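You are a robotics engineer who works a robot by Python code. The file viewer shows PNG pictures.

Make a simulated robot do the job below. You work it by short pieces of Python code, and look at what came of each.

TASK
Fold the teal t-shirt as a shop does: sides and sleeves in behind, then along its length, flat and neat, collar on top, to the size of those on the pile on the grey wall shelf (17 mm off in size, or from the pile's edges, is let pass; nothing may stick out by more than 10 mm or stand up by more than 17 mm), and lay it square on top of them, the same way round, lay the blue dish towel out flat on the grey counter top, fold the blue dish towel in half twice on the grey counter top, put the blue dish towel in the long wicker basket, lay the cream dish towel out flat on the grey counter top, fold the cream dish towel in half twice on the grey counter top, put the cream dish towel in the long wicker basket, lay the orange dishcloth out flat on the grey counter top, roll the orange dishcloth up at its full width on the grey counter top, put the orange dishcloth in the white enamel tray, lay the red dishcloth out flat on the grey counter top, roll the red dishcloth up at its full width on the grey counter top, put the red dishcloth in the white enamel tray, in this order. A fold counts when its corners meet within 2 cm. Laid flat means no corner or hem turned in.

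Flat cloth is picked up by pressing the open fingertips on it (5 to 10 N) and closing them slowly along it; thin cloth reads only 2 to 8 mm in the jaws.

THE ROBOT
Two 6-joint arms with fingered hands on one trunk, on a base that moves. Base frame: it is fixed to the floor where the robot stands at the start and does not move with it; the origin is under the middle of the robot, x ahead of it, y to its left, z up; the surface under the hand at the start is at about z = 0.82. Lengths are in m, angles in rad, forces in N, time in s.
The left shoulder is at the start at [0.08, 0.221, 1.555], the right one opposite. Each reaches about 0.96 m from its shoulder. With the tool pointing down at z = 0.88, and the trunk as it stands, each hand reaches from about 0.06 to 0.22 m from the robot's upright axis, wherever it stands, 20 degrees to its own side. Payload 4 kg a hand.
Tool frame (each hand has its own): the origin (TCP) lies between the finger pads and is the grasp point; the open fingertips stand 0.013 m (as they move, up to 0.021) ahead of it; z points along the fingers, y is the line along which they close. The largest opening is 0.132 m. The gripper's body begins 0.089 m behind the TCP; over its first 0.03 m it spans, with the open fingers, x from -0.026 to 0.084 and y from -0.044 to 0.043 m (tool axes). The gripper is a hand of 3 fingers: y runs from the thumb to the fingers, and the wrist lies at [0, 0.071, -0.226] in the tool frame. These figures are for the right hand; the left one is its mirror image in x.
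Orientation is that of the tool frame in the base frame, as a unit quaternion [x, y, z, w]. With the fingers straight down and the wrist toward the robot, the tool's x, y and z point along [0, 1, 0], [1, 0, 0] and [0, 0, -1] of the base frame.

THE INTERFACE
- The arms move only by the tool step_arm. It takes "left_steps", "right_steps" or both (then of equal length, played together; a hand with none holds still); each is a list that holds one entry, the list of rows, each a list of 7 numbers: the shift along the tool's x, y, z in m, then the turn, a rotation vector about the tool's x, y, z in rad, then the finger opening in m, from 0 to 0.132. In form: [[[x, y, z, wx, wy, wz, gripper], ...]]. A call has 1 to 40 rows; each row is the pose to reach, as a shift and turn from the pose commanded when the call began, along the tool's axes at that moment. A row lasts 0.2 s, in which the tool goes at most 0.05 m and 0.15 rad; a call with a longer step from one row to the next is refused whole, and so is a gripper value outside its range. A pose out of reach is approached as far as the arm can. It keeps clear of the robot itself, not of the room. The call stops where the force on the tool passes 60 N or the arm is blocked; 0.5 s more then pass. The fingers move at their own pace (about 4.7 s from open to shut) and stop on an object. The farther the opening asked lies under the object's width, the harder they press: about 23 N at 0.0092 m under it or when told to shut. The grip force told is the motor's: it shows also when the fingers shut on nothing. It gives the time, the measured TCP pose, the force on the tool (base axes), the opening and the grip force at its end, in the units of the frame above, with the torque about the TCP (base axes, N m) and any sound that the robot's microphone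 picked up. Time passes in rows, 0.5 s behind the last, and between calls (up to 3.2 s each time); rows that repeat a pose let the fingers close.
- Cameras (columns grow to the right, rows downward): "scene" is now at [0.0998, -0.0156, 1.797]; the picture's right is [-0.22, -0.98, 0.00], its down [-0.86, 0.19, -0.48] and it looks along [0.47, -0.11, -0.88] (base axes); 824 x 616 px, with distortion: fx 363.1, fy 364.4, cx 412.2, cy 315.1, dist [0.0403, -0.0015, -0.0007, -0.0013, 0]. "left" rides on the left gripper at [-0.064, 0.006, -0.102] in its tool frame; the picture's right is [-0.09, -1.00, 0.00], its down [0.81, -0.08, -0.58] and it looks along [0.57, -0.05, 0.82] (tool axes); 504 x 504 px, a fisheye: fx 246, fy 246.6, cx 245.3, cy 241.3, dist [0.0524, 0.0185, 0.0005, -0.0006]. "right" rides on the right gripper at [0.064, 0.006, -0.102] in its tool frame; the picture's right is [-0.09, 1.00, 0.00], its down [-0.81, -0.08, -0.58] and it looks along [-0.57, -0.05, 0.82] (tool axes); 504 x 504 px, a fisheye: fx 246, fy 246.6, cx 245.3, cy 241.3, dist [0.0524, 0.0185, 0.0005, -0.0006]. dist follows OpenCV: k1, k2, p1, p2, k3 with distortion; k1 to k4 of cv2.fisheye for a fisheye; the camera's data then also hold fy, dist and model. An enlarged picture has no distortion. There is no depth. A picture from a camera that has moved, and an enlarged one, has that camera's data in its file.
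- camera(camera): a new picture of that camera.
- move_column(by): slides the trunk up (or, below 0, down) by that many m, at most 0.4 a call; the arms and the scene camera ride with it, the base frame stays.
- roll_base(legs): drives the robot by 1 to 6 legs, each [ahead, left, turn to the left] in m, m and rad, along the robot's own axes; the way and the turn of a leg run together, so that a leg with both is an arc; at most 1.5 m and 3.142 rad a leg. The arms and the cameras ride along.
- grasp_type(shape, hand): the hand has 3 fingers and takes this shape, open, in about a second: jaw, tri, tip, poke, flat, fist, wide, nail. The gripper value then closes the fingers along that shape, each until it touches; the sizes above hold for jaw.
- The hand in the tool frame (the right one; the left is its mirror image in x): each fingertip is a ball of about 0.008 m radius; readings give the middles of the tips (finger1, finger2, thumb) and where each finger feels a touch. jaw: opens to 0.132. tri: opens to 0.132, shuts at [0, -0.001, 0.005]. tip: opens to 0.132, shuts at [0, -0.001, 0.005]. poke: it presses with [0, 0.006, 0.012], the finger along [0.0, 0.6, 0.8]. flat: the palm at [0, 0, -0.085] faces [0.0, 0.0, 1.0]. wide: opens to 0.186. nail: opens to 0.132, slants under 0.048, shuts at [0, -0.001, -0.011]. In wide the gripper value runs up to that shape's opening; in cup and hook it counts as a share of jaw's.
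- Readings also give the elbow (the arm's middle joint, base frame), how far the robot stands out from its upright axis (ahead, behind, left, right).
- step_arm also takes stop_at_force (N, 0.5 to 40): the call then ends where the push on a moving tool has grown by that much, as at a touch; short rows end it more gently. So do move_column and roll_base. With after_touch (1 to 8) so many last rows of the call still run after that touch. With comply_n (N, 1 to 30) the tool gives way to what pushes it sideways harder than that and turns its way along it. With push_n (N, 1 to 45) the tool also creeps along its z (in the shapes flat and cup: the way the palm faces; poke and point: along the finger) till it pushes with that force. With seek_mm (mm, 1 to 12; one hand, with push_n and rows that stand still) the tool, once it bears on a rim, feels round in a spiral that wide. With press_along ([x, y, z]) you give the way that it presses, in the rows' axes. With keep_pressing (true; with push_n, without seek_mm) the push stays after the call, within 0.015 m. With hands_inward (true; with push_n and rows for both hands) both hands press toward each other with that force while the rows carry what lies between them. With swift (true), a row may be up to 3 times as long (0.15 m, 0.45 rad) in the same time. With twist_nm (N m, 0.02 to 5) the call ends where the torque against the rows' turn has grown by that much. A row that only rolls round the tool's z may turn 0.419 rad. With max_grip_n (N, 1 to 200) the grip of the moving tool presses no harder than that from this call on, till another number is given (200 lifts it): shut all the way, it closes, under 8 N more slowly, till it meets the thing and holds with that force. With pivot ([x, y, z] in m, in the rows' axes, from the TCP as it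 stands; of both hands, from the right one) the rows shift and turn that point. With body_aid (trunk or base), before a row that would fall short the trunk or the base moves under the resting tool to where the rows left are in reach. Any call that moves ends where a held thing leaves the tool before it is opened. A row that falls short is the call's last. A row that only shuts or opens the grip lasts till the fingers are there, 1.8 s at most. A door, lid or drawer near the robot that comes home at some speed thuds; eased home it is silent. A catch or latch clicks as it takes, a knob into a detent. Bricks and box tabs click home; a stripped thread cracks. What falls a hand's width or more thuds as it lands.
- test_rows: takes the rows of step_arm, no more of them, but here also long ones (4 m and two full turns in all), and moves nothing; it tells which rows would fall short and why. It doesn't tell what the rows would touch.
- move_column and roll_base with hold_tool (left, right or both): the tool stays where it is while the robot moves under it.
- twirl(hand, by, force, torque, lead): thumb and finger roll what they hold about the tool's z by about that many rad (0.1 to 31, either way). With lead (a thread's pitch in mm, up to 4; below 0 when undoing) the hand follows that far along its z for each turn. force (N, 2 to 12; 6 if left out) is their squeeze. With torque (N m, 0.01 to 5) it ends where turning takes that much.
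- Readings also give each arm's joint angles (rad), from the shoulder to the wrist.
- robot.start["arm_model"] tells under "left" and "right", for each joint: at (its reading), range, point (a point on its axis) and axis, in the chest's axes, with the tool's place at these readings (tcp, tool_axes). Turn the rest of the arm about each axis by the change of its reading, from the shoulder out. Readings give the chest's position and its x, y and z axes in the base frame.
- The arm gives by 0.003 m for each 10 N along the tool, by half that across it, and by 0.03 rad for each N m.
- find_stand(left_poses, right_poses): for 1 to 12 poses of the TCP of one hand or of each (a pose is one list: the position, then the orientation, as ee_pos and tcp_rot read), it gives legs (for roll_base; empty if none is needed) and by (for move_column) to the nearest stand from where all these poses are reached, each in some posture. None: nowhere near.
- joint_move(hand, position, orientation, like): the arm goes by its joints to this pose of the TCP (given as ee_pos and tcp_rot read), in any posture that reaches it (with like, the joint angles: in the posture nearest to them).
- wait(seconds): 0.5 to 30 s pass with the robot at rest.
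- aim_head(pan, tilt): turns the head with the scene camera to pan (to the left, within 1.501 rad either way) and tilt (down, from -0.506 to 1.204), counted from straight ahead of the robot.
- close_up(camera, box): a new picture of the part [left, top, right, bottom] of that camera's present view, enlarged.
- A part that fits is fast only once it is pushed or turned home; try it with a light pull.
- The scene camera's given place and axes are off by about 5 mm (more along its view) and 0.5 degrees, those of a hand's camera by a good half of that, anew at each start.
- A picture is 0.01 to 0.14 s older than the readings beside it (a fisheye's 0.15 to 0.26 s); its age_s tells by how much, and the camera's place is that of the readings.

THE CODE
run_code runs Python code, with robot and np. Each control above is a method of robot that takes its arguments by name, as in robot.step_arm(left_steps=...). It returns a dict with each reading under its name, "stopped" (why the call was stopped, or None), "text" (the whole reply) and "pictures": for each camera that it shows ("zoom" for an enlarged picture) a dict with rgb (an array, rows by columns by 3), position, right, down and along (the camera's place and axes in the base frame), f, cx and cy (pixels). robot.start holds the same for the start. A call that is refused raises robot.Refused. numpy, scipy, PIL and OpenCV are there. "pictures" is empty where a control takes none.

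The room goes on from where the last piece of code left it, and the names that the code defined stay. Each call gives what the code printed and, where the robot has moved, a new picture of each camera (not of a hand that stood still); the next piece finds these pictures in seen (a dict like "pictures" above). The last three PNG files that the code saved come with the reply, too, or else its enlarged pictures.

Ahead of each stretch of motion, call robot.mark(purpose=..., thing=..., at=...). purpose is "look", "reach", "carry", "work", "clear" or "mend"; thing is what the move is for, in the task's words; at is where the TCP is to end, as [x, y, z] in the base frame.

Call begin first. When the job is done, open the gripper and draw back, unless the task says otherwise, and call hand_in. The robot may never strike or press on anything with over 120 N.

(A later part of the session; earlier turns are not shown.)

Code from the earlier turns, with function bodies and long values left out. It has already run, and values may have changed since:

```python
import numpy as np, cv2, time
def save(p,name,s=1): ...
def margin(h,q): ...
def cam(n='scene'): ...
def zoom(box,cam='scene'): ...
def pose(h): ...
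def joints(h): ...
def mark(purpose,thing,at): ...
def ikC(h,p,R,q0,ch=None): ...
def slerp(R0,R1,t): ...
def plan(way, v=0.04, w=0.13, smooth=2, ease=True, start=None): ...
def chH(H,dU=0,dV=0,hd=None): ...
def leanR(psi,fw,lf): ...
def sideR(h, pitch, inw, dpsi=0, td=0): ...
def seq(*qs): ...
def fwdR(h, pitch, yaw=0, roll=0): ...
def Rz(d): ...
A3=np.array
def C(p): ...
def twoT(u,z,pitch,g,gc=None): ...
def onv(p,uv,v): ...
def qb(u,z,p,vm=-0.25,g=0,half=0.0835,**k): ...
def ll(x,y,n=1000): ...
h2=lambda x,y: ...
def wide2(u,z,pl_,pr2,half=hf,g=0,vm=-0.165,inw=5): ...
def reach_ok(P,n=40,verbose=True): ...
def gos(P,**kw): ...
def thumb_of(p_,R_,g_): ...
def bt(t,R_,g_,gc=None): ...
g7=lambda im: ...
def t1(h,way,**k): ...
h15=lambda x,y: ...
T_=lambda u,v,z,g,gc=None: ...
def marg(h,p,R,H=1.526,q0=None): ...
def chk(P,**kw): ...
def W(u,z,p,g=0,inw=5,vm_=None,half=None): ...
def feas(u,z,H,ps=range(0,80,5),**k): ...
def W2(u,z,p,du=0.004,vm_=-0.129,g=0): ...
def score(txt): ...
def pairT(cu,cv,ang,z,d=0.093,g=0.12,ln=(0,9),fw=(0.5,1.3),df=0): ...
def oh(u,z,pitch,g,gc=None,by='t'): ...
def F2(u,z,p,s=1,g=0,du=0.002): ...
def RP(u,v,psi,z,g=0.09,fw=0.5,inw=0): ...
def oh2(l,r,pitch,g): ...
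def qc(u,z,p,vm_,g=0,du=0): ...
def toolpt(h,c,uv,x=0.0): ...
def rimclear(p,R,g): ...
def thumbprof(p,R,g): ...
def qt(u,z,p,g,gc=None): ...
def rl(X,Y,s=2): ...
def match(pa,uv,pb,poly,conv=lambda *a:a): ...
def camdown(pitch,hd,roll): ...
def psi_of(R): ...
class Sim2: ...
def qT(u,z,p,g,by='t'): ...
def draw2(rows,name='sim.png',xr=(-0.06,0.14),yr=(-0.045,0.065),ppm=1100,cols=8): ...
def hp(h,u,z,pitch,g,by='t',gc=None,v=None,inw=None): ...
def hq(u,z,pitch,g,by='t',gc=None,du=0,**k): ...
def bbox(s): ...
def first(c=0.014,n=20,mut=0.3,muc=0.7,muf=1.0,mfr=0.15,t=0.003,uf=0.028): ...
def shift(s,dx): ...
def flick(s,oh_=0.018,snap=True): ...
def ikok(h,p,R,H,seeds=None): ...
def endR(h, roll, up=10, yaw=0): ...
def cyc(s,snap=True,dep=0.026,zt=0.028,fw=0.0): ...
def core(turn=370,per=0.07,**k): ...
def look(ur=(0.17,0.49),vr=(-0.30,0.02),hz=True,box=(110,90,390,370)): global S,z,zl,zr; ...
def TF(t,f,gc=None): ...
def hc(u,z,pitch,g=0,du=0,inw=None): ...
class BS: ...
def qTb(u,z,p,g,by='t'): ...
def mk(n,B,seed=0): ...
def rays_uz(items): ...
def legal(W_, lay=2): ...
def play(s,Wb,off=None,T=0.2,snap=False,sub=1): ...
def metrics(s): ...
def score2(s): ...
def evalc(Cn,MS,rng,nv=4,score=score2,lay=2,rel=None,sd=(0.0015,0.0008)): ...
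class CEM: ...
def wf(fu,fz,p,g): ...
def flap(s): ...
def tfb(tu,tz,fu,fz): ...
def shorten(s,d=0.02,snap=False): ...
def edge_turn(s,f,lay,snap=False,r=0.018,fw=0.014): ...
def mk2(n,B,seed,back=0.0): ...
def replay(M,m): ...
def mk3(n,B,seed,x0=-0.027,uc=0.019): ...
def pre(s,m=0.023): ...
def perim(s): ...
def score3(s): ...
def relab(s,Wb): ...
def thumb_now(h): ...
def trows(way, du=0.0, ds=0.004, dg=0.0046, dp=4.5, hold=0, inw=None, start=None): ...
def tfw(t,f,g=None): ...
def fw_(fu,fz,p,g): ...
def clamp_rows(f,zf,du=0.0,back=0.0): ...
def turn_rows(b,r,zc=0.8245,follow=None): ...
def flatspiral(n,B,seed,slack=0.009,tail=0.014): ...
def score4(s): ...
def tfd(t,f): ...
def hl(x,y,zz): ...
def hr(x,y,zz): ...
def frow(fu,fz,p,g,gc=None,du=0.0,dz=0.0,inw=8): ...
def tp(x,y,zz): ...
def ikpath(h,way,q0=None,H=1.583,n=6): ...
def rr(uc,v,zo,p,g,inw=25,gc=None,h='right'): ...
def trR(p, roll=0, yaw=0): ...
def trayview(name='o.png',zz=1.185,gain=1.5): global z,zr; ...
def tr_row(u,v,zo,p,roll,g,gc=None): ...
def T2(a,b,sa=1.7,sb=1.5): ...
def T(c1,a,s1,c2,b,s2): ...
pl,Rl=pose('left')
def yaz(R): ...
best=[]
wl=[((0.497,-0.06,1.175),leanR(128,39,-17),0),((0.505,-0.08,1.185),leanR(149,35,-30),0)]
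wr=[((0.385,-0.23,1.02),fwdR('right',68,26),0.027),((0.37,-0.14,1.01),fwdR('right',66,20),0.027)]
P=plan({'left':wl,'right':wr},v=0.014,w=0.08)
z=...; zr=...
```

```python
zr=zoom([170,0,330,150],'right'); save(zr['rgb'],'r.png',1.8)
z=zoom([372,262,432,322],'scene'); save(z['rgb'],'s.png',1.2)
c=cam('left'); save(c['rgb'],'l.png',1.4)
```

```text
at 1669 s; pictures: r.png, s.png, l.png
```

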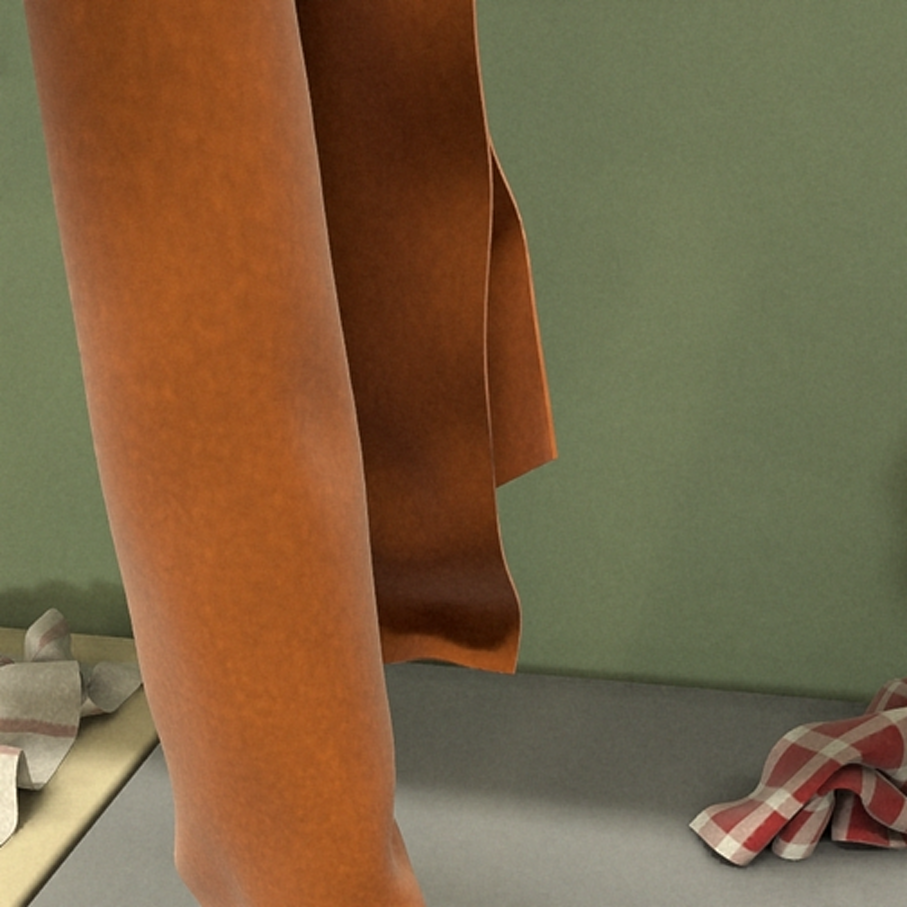

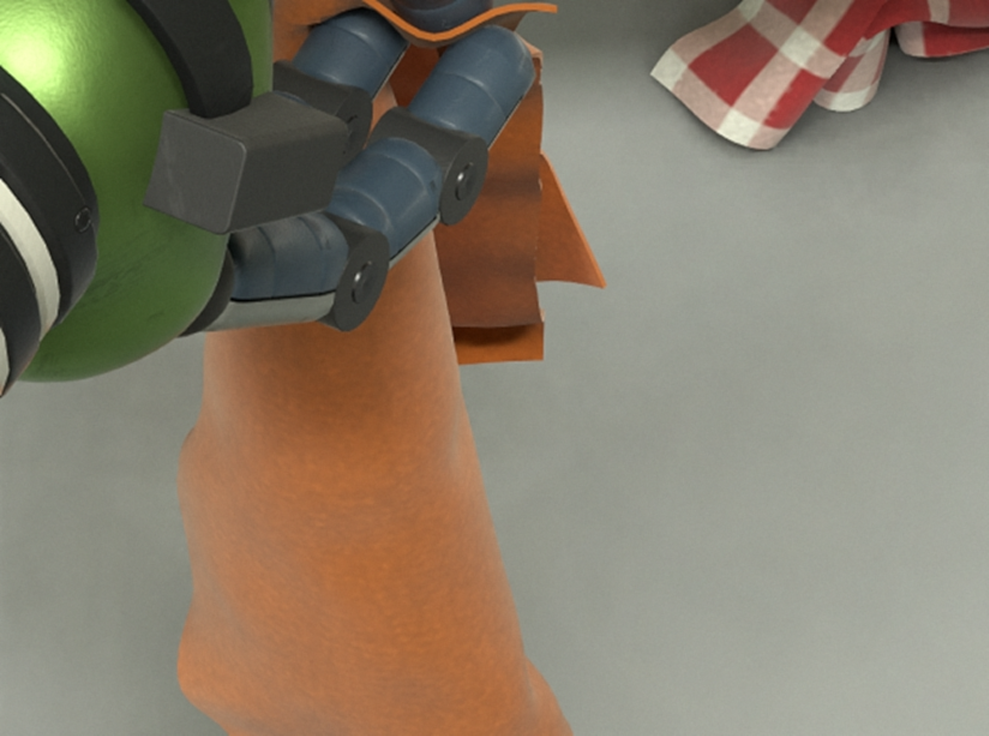

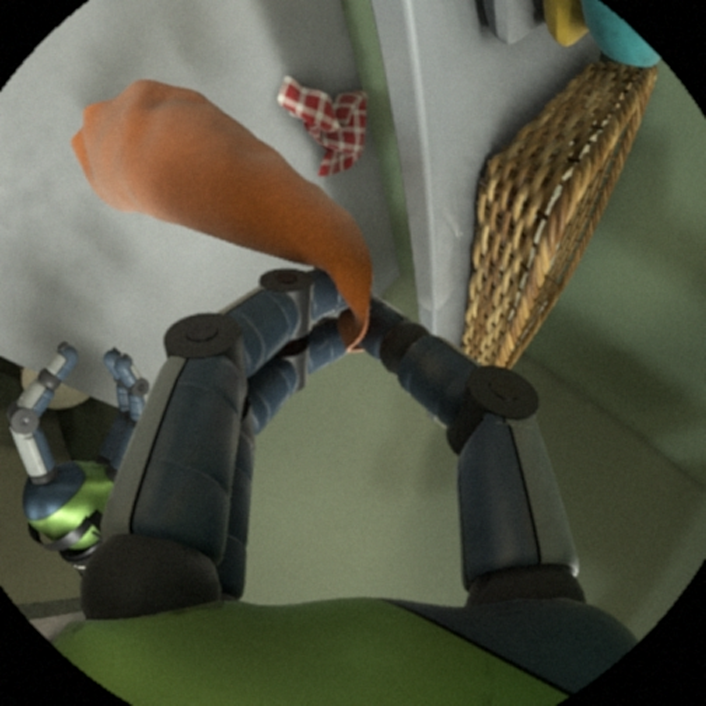

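```python
pl,Rl=pose('left')
cA=T(zr,(515,673),1.8,z,(543,359),1.2); cB=T(zr,(556,459),1.8,z,(605,287),1.2)
a1=T(zr,(520,610),1.8,z,(542,322),1.2); b1=T(zr,(522,222),1.8,z,(545,155),1.2); b2=T(zr,(497,487),1.8,z,(560,281),1.2); a2=T(zr,(386,663),1.8,z,(458,364),1.2)
print(cA-pl,cB-pl)
```

```text
[ 0.5625 -0.1006  0.9775] 0.0032
[ 0.5484 -0.1135  1.0285] 0.0028
[ 0.5634 -0.1014  0.9923] 0.0021
[ 0.5611 -0.1025  1.0603] 0.0029
[ 0.5522 -0.1009  1.0227] 0.0085
[ 0.5494 -0.0733  0.987 ] 0.0186
[ 0.0571 -0.021  -0.2078] [ 0.043  -0.0339 -0.1568]
at 1669 s; pictures: none, as the robot has not moved
```

```python
pn=A3([0.47,-0.115,1.205]); cn=pn+Rz(-60)@(cA-pl); print(cn)
RR=fwdR('right',70,36); d=RR[:,2]
wl=[(pl+(pn-pl)*a,Rz(-60*a)@Rl,0) for a in (1/3,2/3,1)]
tg=cn+A3([0,0,0.012])-0.07*d; pr,Rr=pose('right')
wr=[(pr+(tg-pr)*a+A3([-0.012,-0.012,0])*np.sin(np.pi*a),slerp(Rr,RR,a),0.027) for a in (1/3,2/3,1)]
P=plan({'left':wl,'right':wr},v=0.012,w=0.07); print(chk(P))
if chk(P).count('[]')==2:
    gos(P,max_grip_n=9)
    zr=zoom([140,0,370,260],'right'); save(zr['rgb'],'r.png',2.0)
    z=zoom([390,270,490,370],'scene'); save(z['rgb'],'s.png',1.2)
```

```text
[ 0.4804 -0.1749  0.9972]
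 chk left n 17 err 0.0000 [] jmargin 0.32 dq 0.13 clear 0.052 cam/basket@16 q [-0.03  0.2   1.74  1.48 -1.56  2.06]
 chk right n 17 err 0.0001 [] jmargin 0.36 dq 0.07 clear 0.140 fknuckle/shelf@16 q [ 0.26 -0.18  1.58  1.29 -1.65  0.02]
 arms apart 0.157 fknuckle/cam@0

 chk left n 17 err 0.0000 [] jmargin 0.32 dq 0.13 clear 0.052 cam/basket@16 q [-0.03  0.2   1.74  1.48 -1.56  2.06]
 chk right n 17 err 0.0001 [] jmargin 0.36 dq 0.07 clear 0.140 fknuckle/shelf@16 q [ 0.26 -0.18  1.58  1.29 -1.65  0.02]
 arms apart 0.157 fknuckle/cam@0
left [ 0.4698 -0.1144  1.2049] psi 93 z [-0.14 -0.71 -0.69] F [-0.8 -1.9 -0.9] w 0.0 g 8.9 q [-0.02  0.19  1.75  1.49 -1.57  2.06]
right [ 0.4271 -0.2139  1.0331] psi -54 z [ 0.76  0.55 -0.34] F [0.9 1.3 0.6] w 0.0264 g 0.1 q [ 0.26 -0.2   1.59  1.28 -1.65  0.03]
chest [-0.0393 -0.0681  1.5831] hd -5.1 t 1676.1 stopped None
at 1677 s; pictures: scene, right, left, r.png, s.png
```

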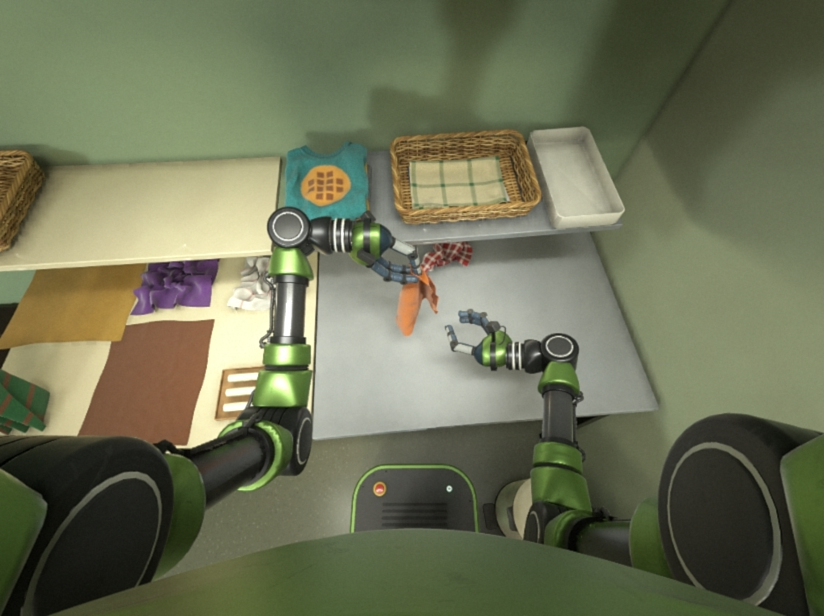

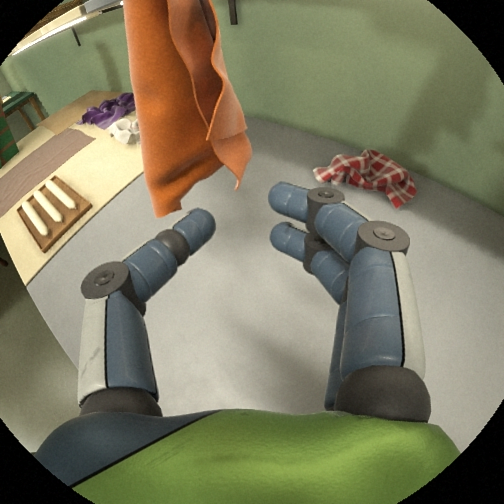

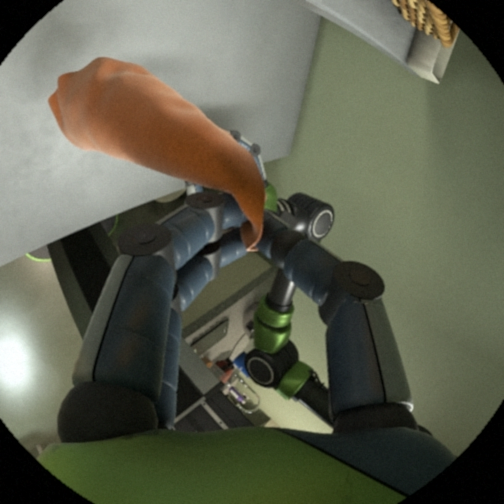

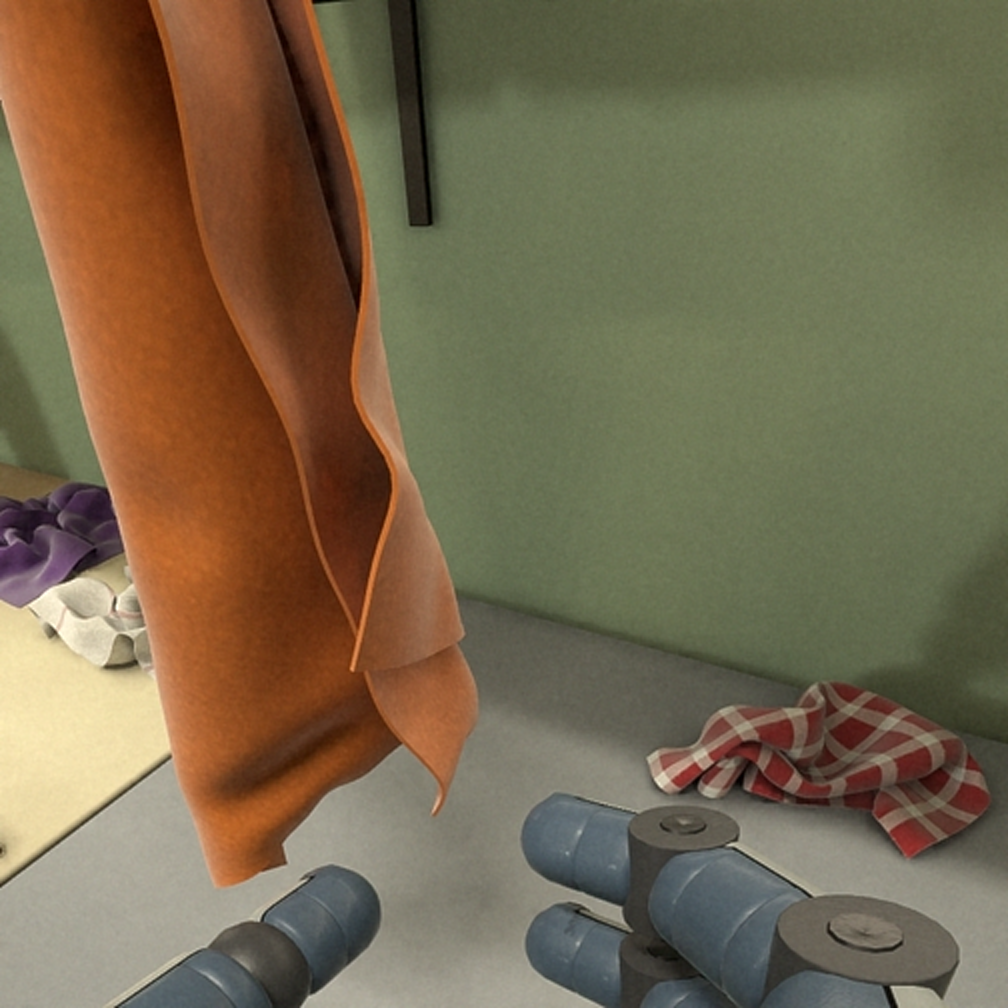

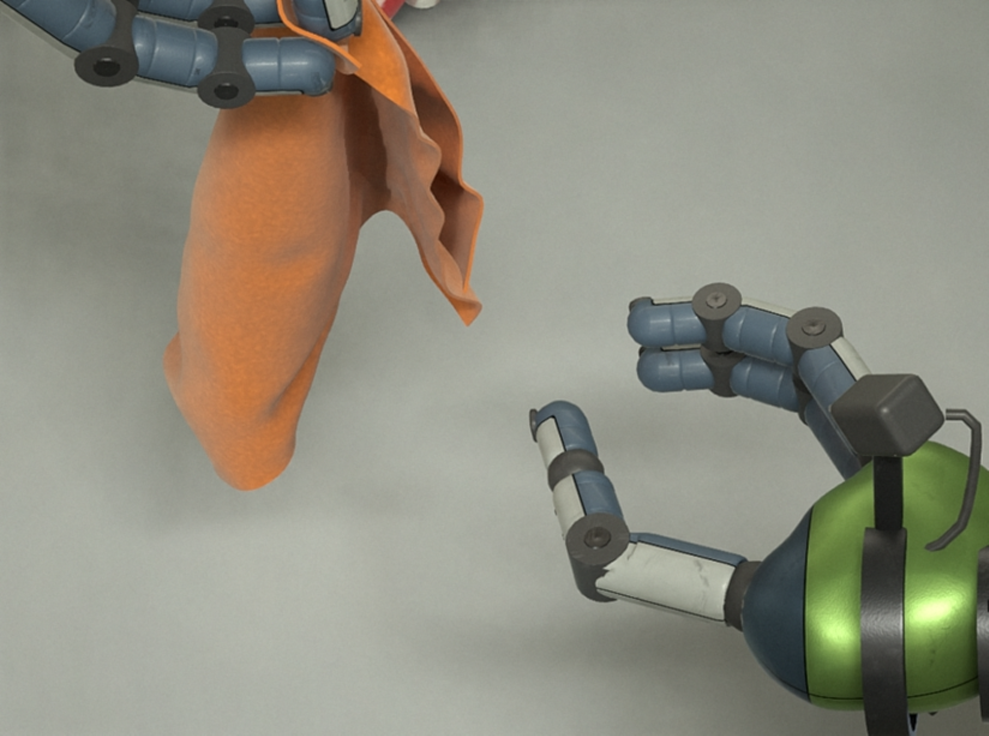

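```python
zr=zoom([180,100,290,210],'right'); save(zr['rgb'],'r.png',1.6)
z=zoom([414,284,454,324],'scene'); save(z['rgb'],'s.png',1.0)
```

```text
at 1681 s; pictures: r.png, s.png
```

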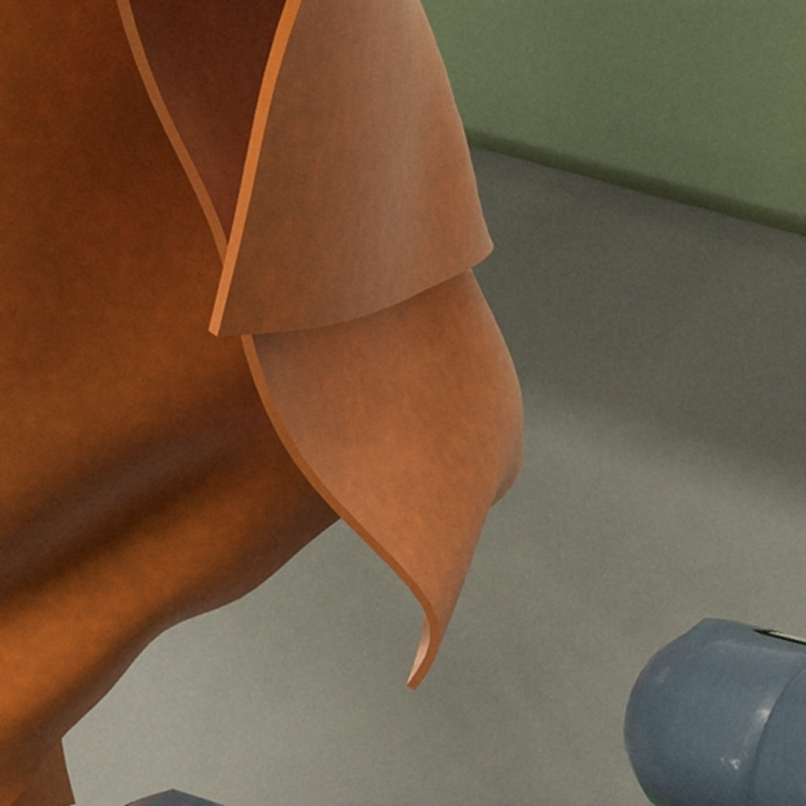

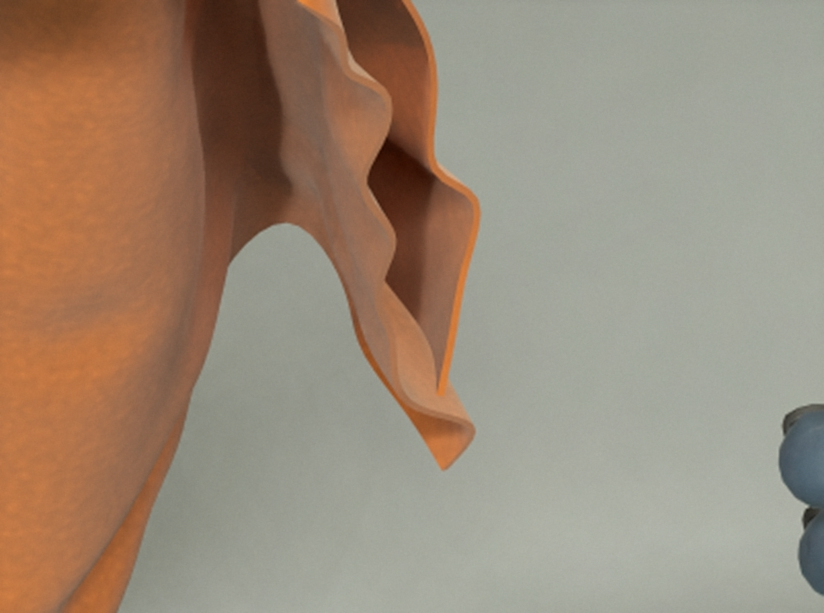

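```python
pr,Rr=pose('right')
cA=T(zr,(411,688),1.6,z,(445,470),1); a1=T(zr,(434,625),1.6,z,(473,430),1); a2=T(zr,(300,462),1.6,z,(400,385),1); cB=T(zr,(214,334),1.6,z,(441,394),1); a3=T(zr,(492,505),1.6,z,(362,345),1)
for x in (cA,a1,a2,cB,a3): print(np.round(Rr.T@(x-pr),4))
```

```text
[ 0.4711 -0.1722  1.0014] 0.004
[ 0.4724 -0.1761  1.0118] 0.0046
[ 0.4711 -0.1627  1.0295] 0.0062
[ 0.459  -0.167   1.0516] 0.004
[ 0.4999 -0.1627  1.0021] 0.0021
[-0.009  -0.0081  0.0673]
[ 0.0003 -0.0042  0.0626]
[ 0.0193 -0.0157  0.0629]
[ 0.0358 -0.0193  0.0436]
[0.0016 0.0011 0.0942]
at 1681 s; pictures: none, as the robot has not moved
```

```python
t=pr+Rr@A3([0.0035,-0.0075,0.071])
rows=[(pr+(t-pr)*a,Rr,g) for a,g in ((0.12,0.027),(0.35,0.027),(0.6,0.027),(0.82,0.027),(0.95,0.023),(1,0.019),(1,0.014),(1,0),(1,0))]
gos({'right':rows},max_grip_n=9)
zr=zoom([150,100,350,300],'right'); save(zr['rgb'],'r.png',1.6)
z=zoom([395,265,475,345],'scene'); save(z['rgb'],'s.png',1.2)
```

```text
chk right n 9 err 0.0000 [] jmargin 0.38 dq 0.05 clear 0.118 fknuckle/shelf@5 q [ 0.08 -0.07  1.41  1.32 -1.46  0.02]
 arms apart 0.150 tknuckle/cam@5
left [ 0.4698 -0.1143  1.2046] psi 93 z [-0.14 -0.71 -0.69] F [-0.9 -1.9 -0.6] w 0.0 g 9.0 q [-0.02  0.19  1.75  1.49 -1.57  2.06]
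right [ 0.4778 -0.1675  1.0117] psi -54 z [ 0.76  0.55 -0.35] F [0.6 0.7 0.8] w 0.0 g 8.8 q [ 0.07 -0.08  1.42  1.32 -1.46  0.02]
chest [-0.0391 -0.068   1.5831] hd -5.1 t 1688.5 stopped None
at 1689 s; pictures: scene, right, r.png, s.png
```

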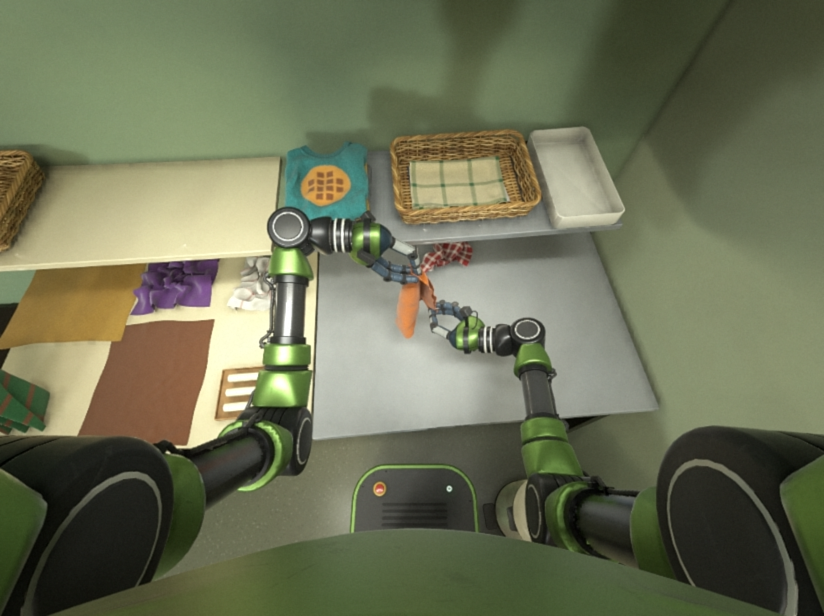

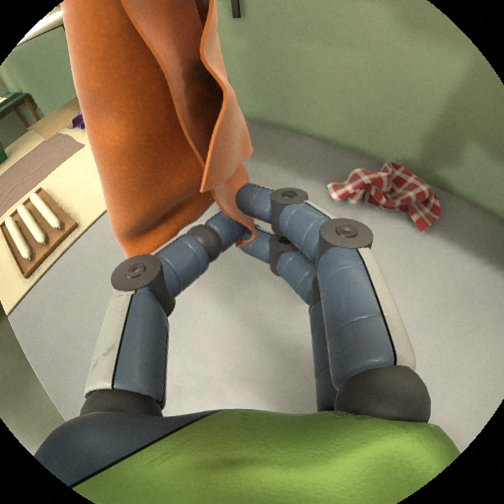

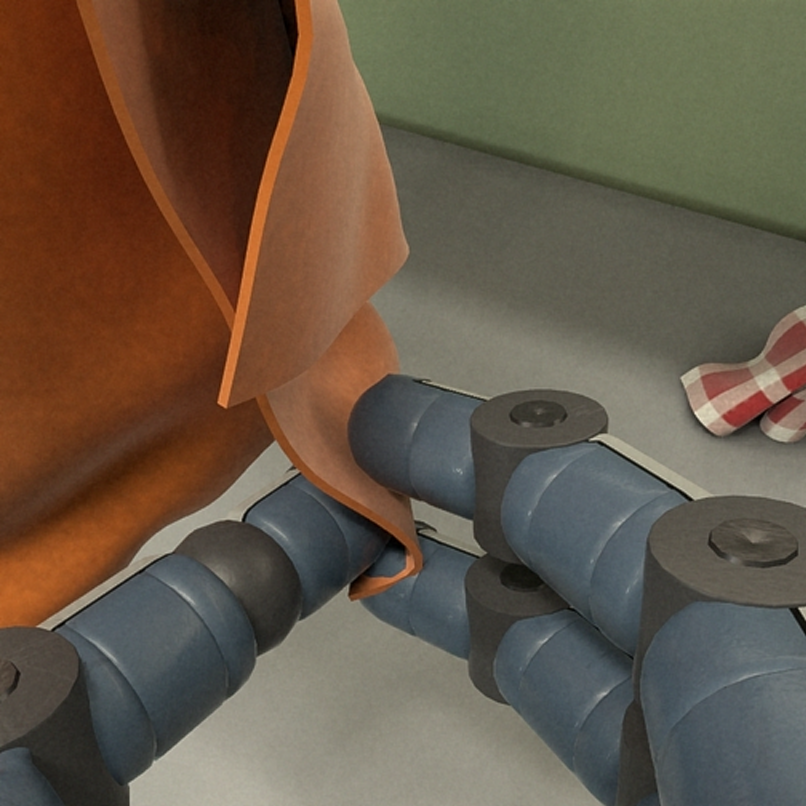

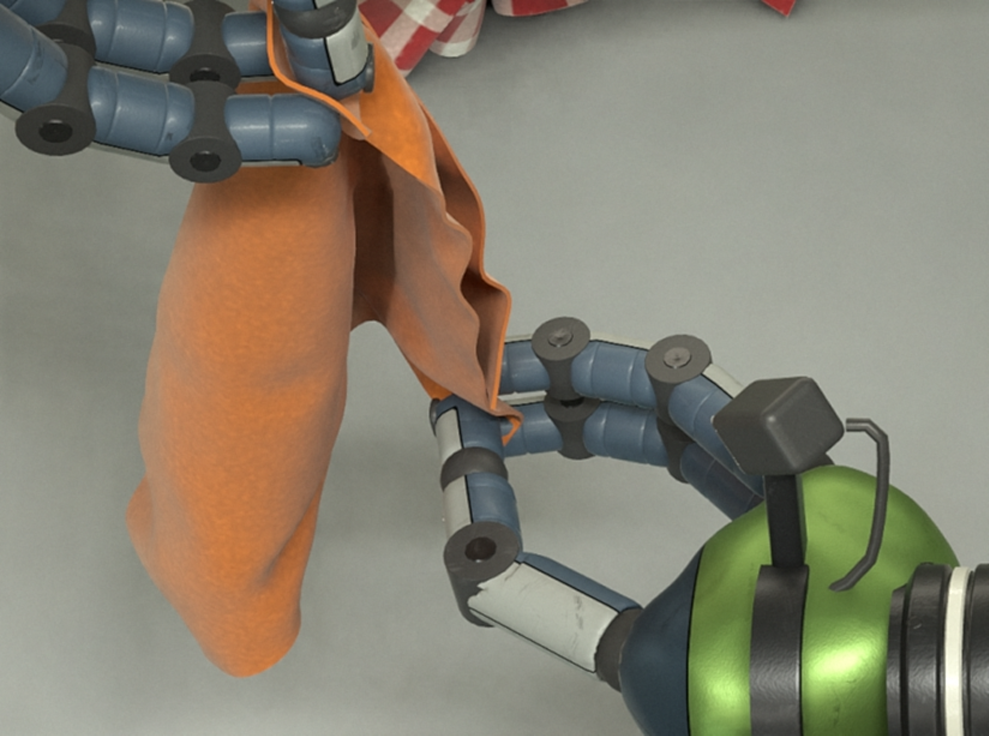

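```python
pl,Rl=pose('left'); print(np.round(Rl,2))
path=[(0.505,1.06),(0.455,1.008),(0.40,0.962),(0.34,0.903),(0.28,0.86),(0.235,0.845)]
for psi in (70,85,100):
  for lf in (-25,-35,-45):
    out=[]
    for (u,zz) in path:
        ok=[]
        for fw in range(-10,60,5):
            q=np.array([-0.1,0.1,0,1.5,1.0,-1.4,1.2]); R_=leanR(psi,fw,lf)
            for _ in range(2): r=ikC('left',A3([u,-0.04,zz]),R_,q,chH(1.583)); q=r[0]
            if r[1]<0.001 and margin('left',q)>0.06: ok.append(fw)
        out.append((ok[0],ok[-1]) if ok else None)
    print(psi,lf,out)
```

```text
[[-0.99 -0.04 -0.14]
 [ 0.07  0.7  -0.71]
 [ 0.12 -0.71 -0.69]]
70 -25 [(-10, 55), (-10, 55), (-10, 55), (-10, 55), (-10, 55), (-10, 55)]
70 -35 [(-10, 55), (-10, 55), (-10, 55), (-10, 55), (-10, 55), (-10, 55)]
70 -45 [(-10, 55), (-10, 55), (-10, 55), (-10, 55), (-10, 55), (-10, 55)]
85 -25 [(-10, 55), (-10, 55), (-10, 55), (-10, 55), (-10, 55), (-10, 45)]
85 -35 [(-10, 55), (-10, 55), (-10, 55), (-10, 55), (-10, 55), (-10, 55)]
85 -45 [(-10, 55), (-10, 55), (-10, 55), (-10, 55), (-10, 55), (-10, 55)]
100 -25 [(-10, 55), (-10, 55), (-10, 55), (-10, 55), (-10, 55), (-10, 40)]
100 -35 [(-10, 55), (-10, 55), (-10, 55), (-10, 55), (-10, 55), (-10, 50)]
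100 -45 [(-10, 55), (-10, 55), (-10, 55), (-10, 55), (-10, 55), (-10, 55)]
at 1689 s; pictures: none, as the robot has not moved
```

```python
pl,Rl=pose('left'); pr,Rr=pose('right'); RR=sideR('right',55,10); RL=leanR(88,28,-40); vm=-0.135
wl=[((0.47,-0.095,1.19),slerp(Rl,RL,0.3),0),((0.47,-0.058,1.15),slerp(Rl,RL,0.7),0),((0.472,vm+0.099,1.095),RL,0)]
wr=[((0.476,-0.19,1.025),slerp(Rr,RR,0.3),0),((0.474,-0.218,1.055),slerp(Rr,RR,0.7),0),((0.472,vm-0.099,1.095),RR,0)]
P=plan({'left':wl,'right':wr},v=0.012,w=0.11)
print(max(np.linalg.norm(a[0]-b[0]) for a,b in zip(P['left'],P['right']))); print(chk(P))
if chk(P).count('[]')==2:
    mark('mend','orange dishcloth',(0.472,vm,1.095))
    gos(P,max_grip_n=9)
    z=zoom([370,250,510,390],'scene'); save(z['rgb'],'s.png',1.2)
```

```text
0.19916377193404083
 chk left n 16 err 0.0000 [] jmargin 0.44 dq 0.07 clear 0.053 cam/basket@0 q [ 0.13 -0.13  1.8   1.43 -1.41  1.21]
 chk right n 16 err 0.0000 [] jmargin 0.37 dq 0.10 clear 0.075 fknuckle/shelf@12 q [-0.16 -0.16  2.06  0.12 -1.63 -0.04]
 arms apart 0.104 tknuckle/cam@11

 chk left n 16 err 0.0000 [] jmargin 0.44 dq 0.07 clear 0.053 cam/basket@0 q [ 0.13 -0.13  1.8   1.43 -1.41  1.21]
 chk right n 16 err 0.0000 [] jmargin 0.37 dq 0.10 clear 0.075 fknuckle/shelf@12 q [-0.16 -0.16  2.06  0.12 -1.63 -0.04]
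 arms apart 0.104 tknuckle/cam@11
left [ 0.4723 -0.0367  1.0949] psi 76 z [ 0.44 -0.62 -0.66] F [-1.1 -2.4  0.1] w 0.0 g 9.1 q [ 0.13 -0.14  1.81  1.44 -1.41  1.21]
right [ 0.4719 -0.234   1.0947] psi -0 z [ 0.81  0.17 -0.57] F [-0.6  1.1 -1.3] w 0.0 g 9.3 q [-0.16 -0.16  2.06  0.11 -1.63 -0.03]
chest [-0.0401 -0.0677  1.5831] hd -5.1 t 1693.5 stopped None
at 1694 s; pictures: scene, right, left, s.png
```

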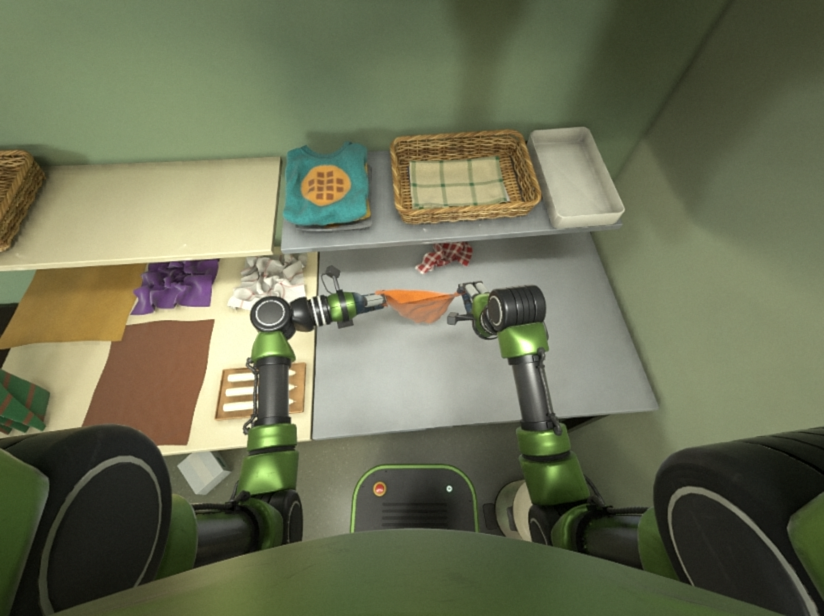

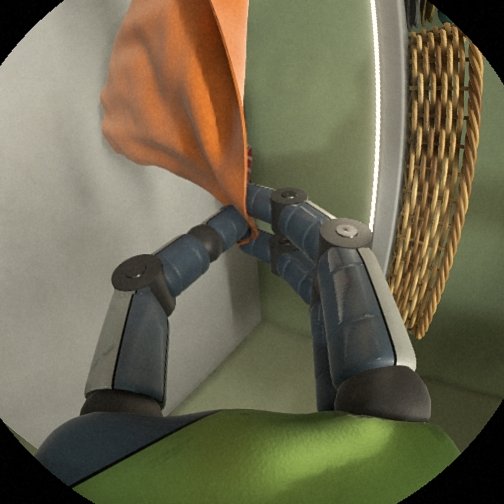

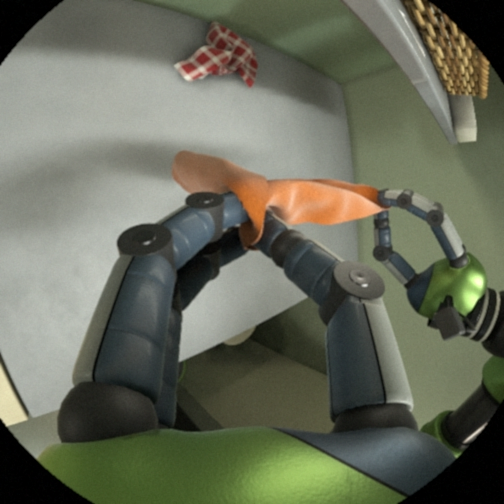

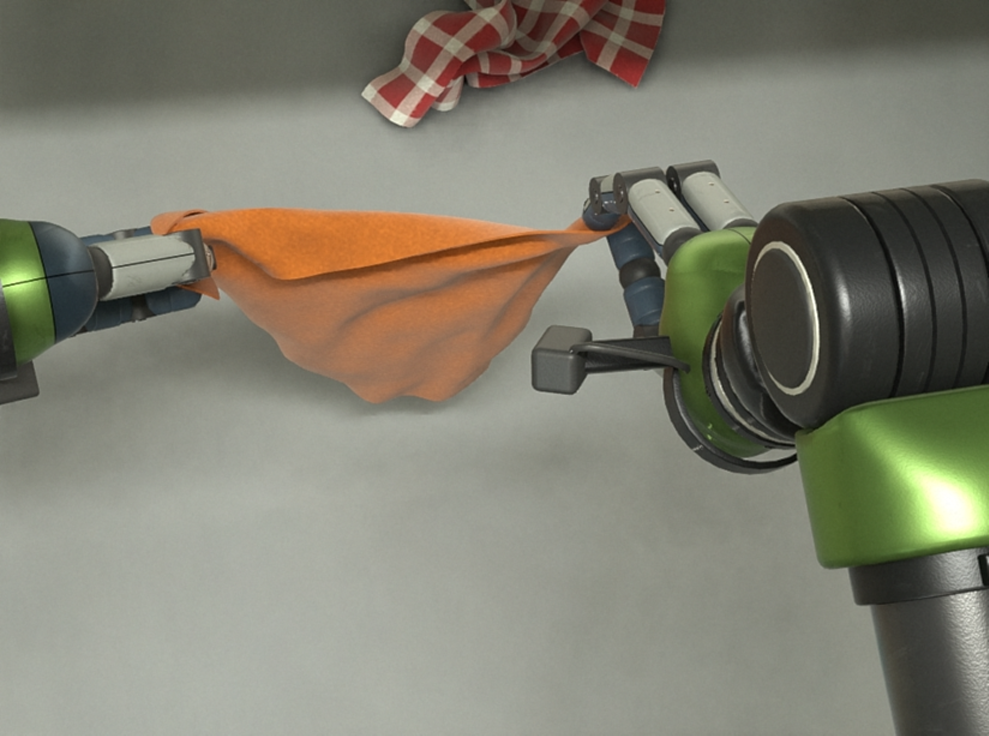

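```python
zr=zoom([80,0,330,270],'right'); save(zr['rgb'],'r.png',1.7)
zl=zoom([150,110,410,290],'left'); save(zl['rgb'],'l.png',1.9)
z=zoom([372,278,432,328],'scene'); save(z['rgb'],'s.png',1.2)
```

```text
at 1699 s; pictures: r.png, l.png, s.png
```

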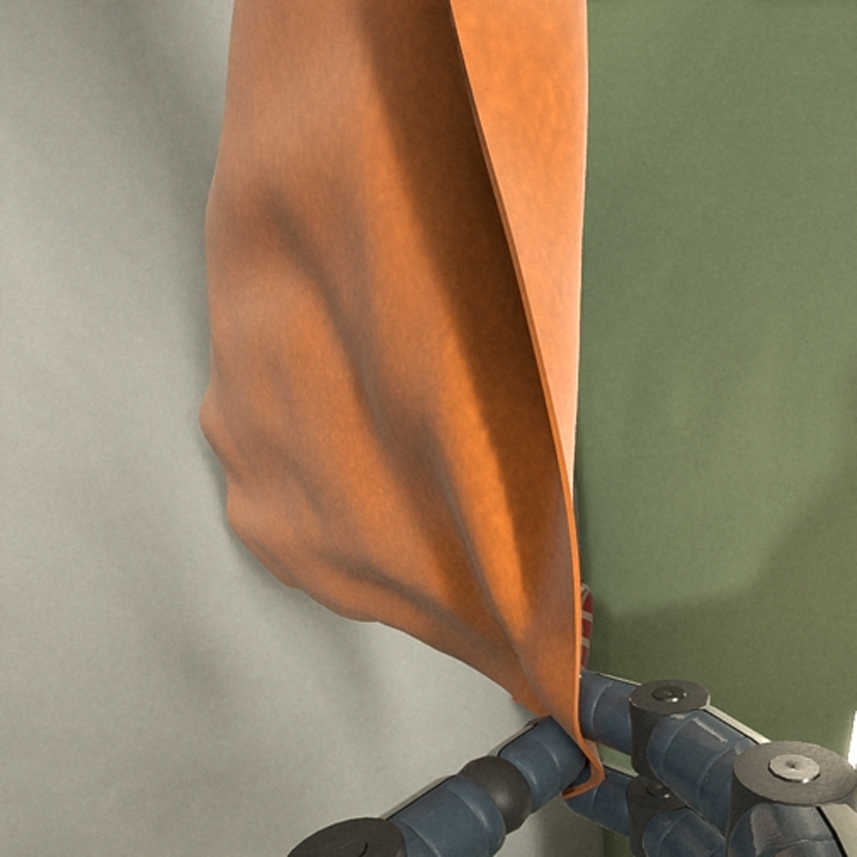

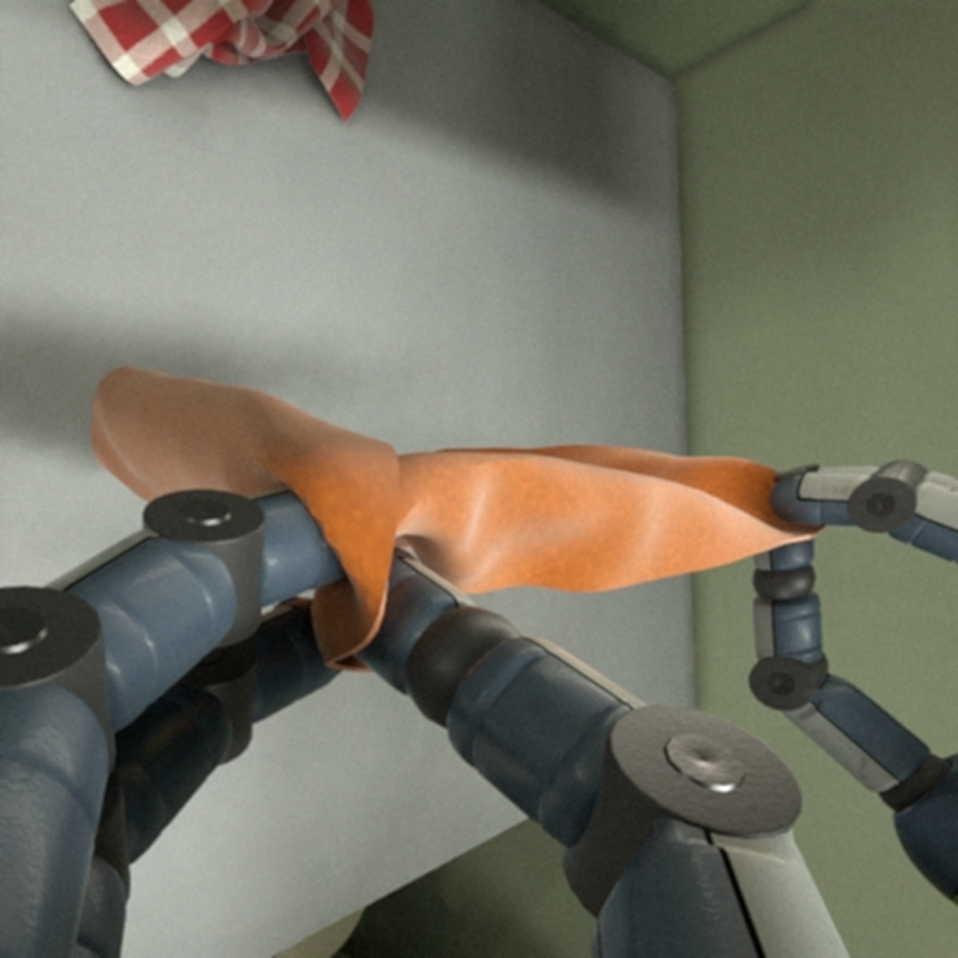

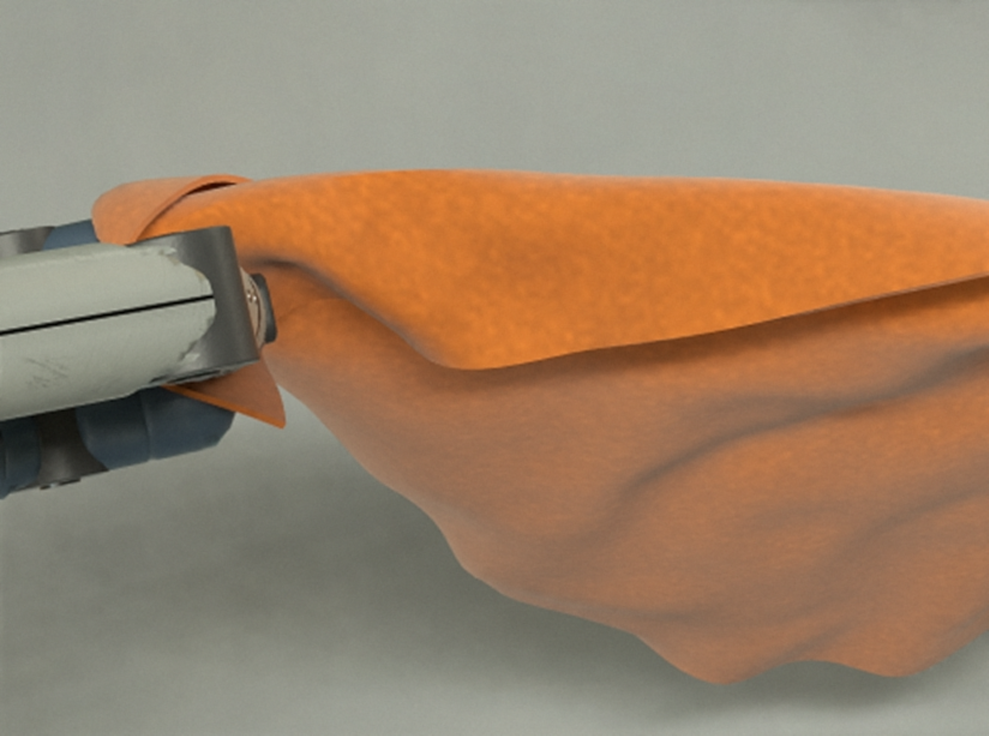

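```python
def LW(u,zz,p,fw,lf,half=0.101,g=0):
    return {'left':(A3([u,vm+half,zz]),leanR(90,fw,lf),g),'right':(A3([u,vm-half,zz]),sideR('right',p,9),g)}
P=plan(seq(LW(0.485,1.065,53,29,-40),LW(0.48,1.035,50,27,-40),LW(0.435,1.006,48,24,-39),LW(0.38,0.96,46,20,-38),LW(0.32,0.903,43,14,-37),LW(0.275,0.865,40,9,-36),LW(0.256,0.849,38,6,-35)),v=0.016,w=0.08)
print(chk(P)); mark('mend','orange dishcloth',(0.256,vm,0.85))
gos(P,max_grip_n=9); look(ur=(0.19,0.52))
```

```text
chk left n 25 err 0.0001 [] jmargin 0.59 dq 0.05 clear 0.009 fknuckle/counter@24 q [ 0.13 -0.32  1.29  1.36 -1.41  0.89]
 chk right n 25 err 0.0001 [] jmargin 0.38 dq 0.05 clear 0.018 tknuckle/counter@23 q [-0.23 -0.49  1.66  0.13 -1.2  -0.01]
 arms apart 0.112 tknuckle/cam@0

 chk left n 25 err 0.0001 [] jmargin 0.59 dq 0.05 clear 0.009 fknuckle/counter@24 q [ 0.13 -0.32  1.29  1.36 -1.41  0.89]
 chk right n 25 err 0.0001 [] jmargin 0.38 dq 0.05 clear 0.018 tknuckle/counter@23 q [-0.23 -0.49  1.66  0.13 -1.2  -0.01]
 arms apart 0.112 tknuckle/cam@0
left [ 0.255  -0.0336  0.8496] psi 88 z [ 0.1  -0.57 -0.81] F [-0.7 -2.3 -0.5] w 0.0 g 8.9 q [ 0.13 -0.33  1.31  1.36 -1.42  0.9 ]
right [ 0.2557 -0.2376  0.849 ] psi 0 z [ 0.61  0.16 -0.78] F [-0.2  1.2 -0.4] w 0.0 g 8.6 q [-0.22 -0.49  1.67  0.13 -1.2  -0.02]
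chest [-0.0415 -0.0678  1.5831] hd -5.1 t 1704.7 stopped None
left [[0.2438, -0.0303, 0.8398], [0.2677, -0.0295, 0.8421], [0.2551, -0.0433, 0.8515]]
right [[0.2638, -0.225, 0.8515], [0.2662, -0.2487, 0.8486], [0.251, -0.237, 0.8403]]
at 1706 s; pictures: scene, right, left, o.png, h.png
```

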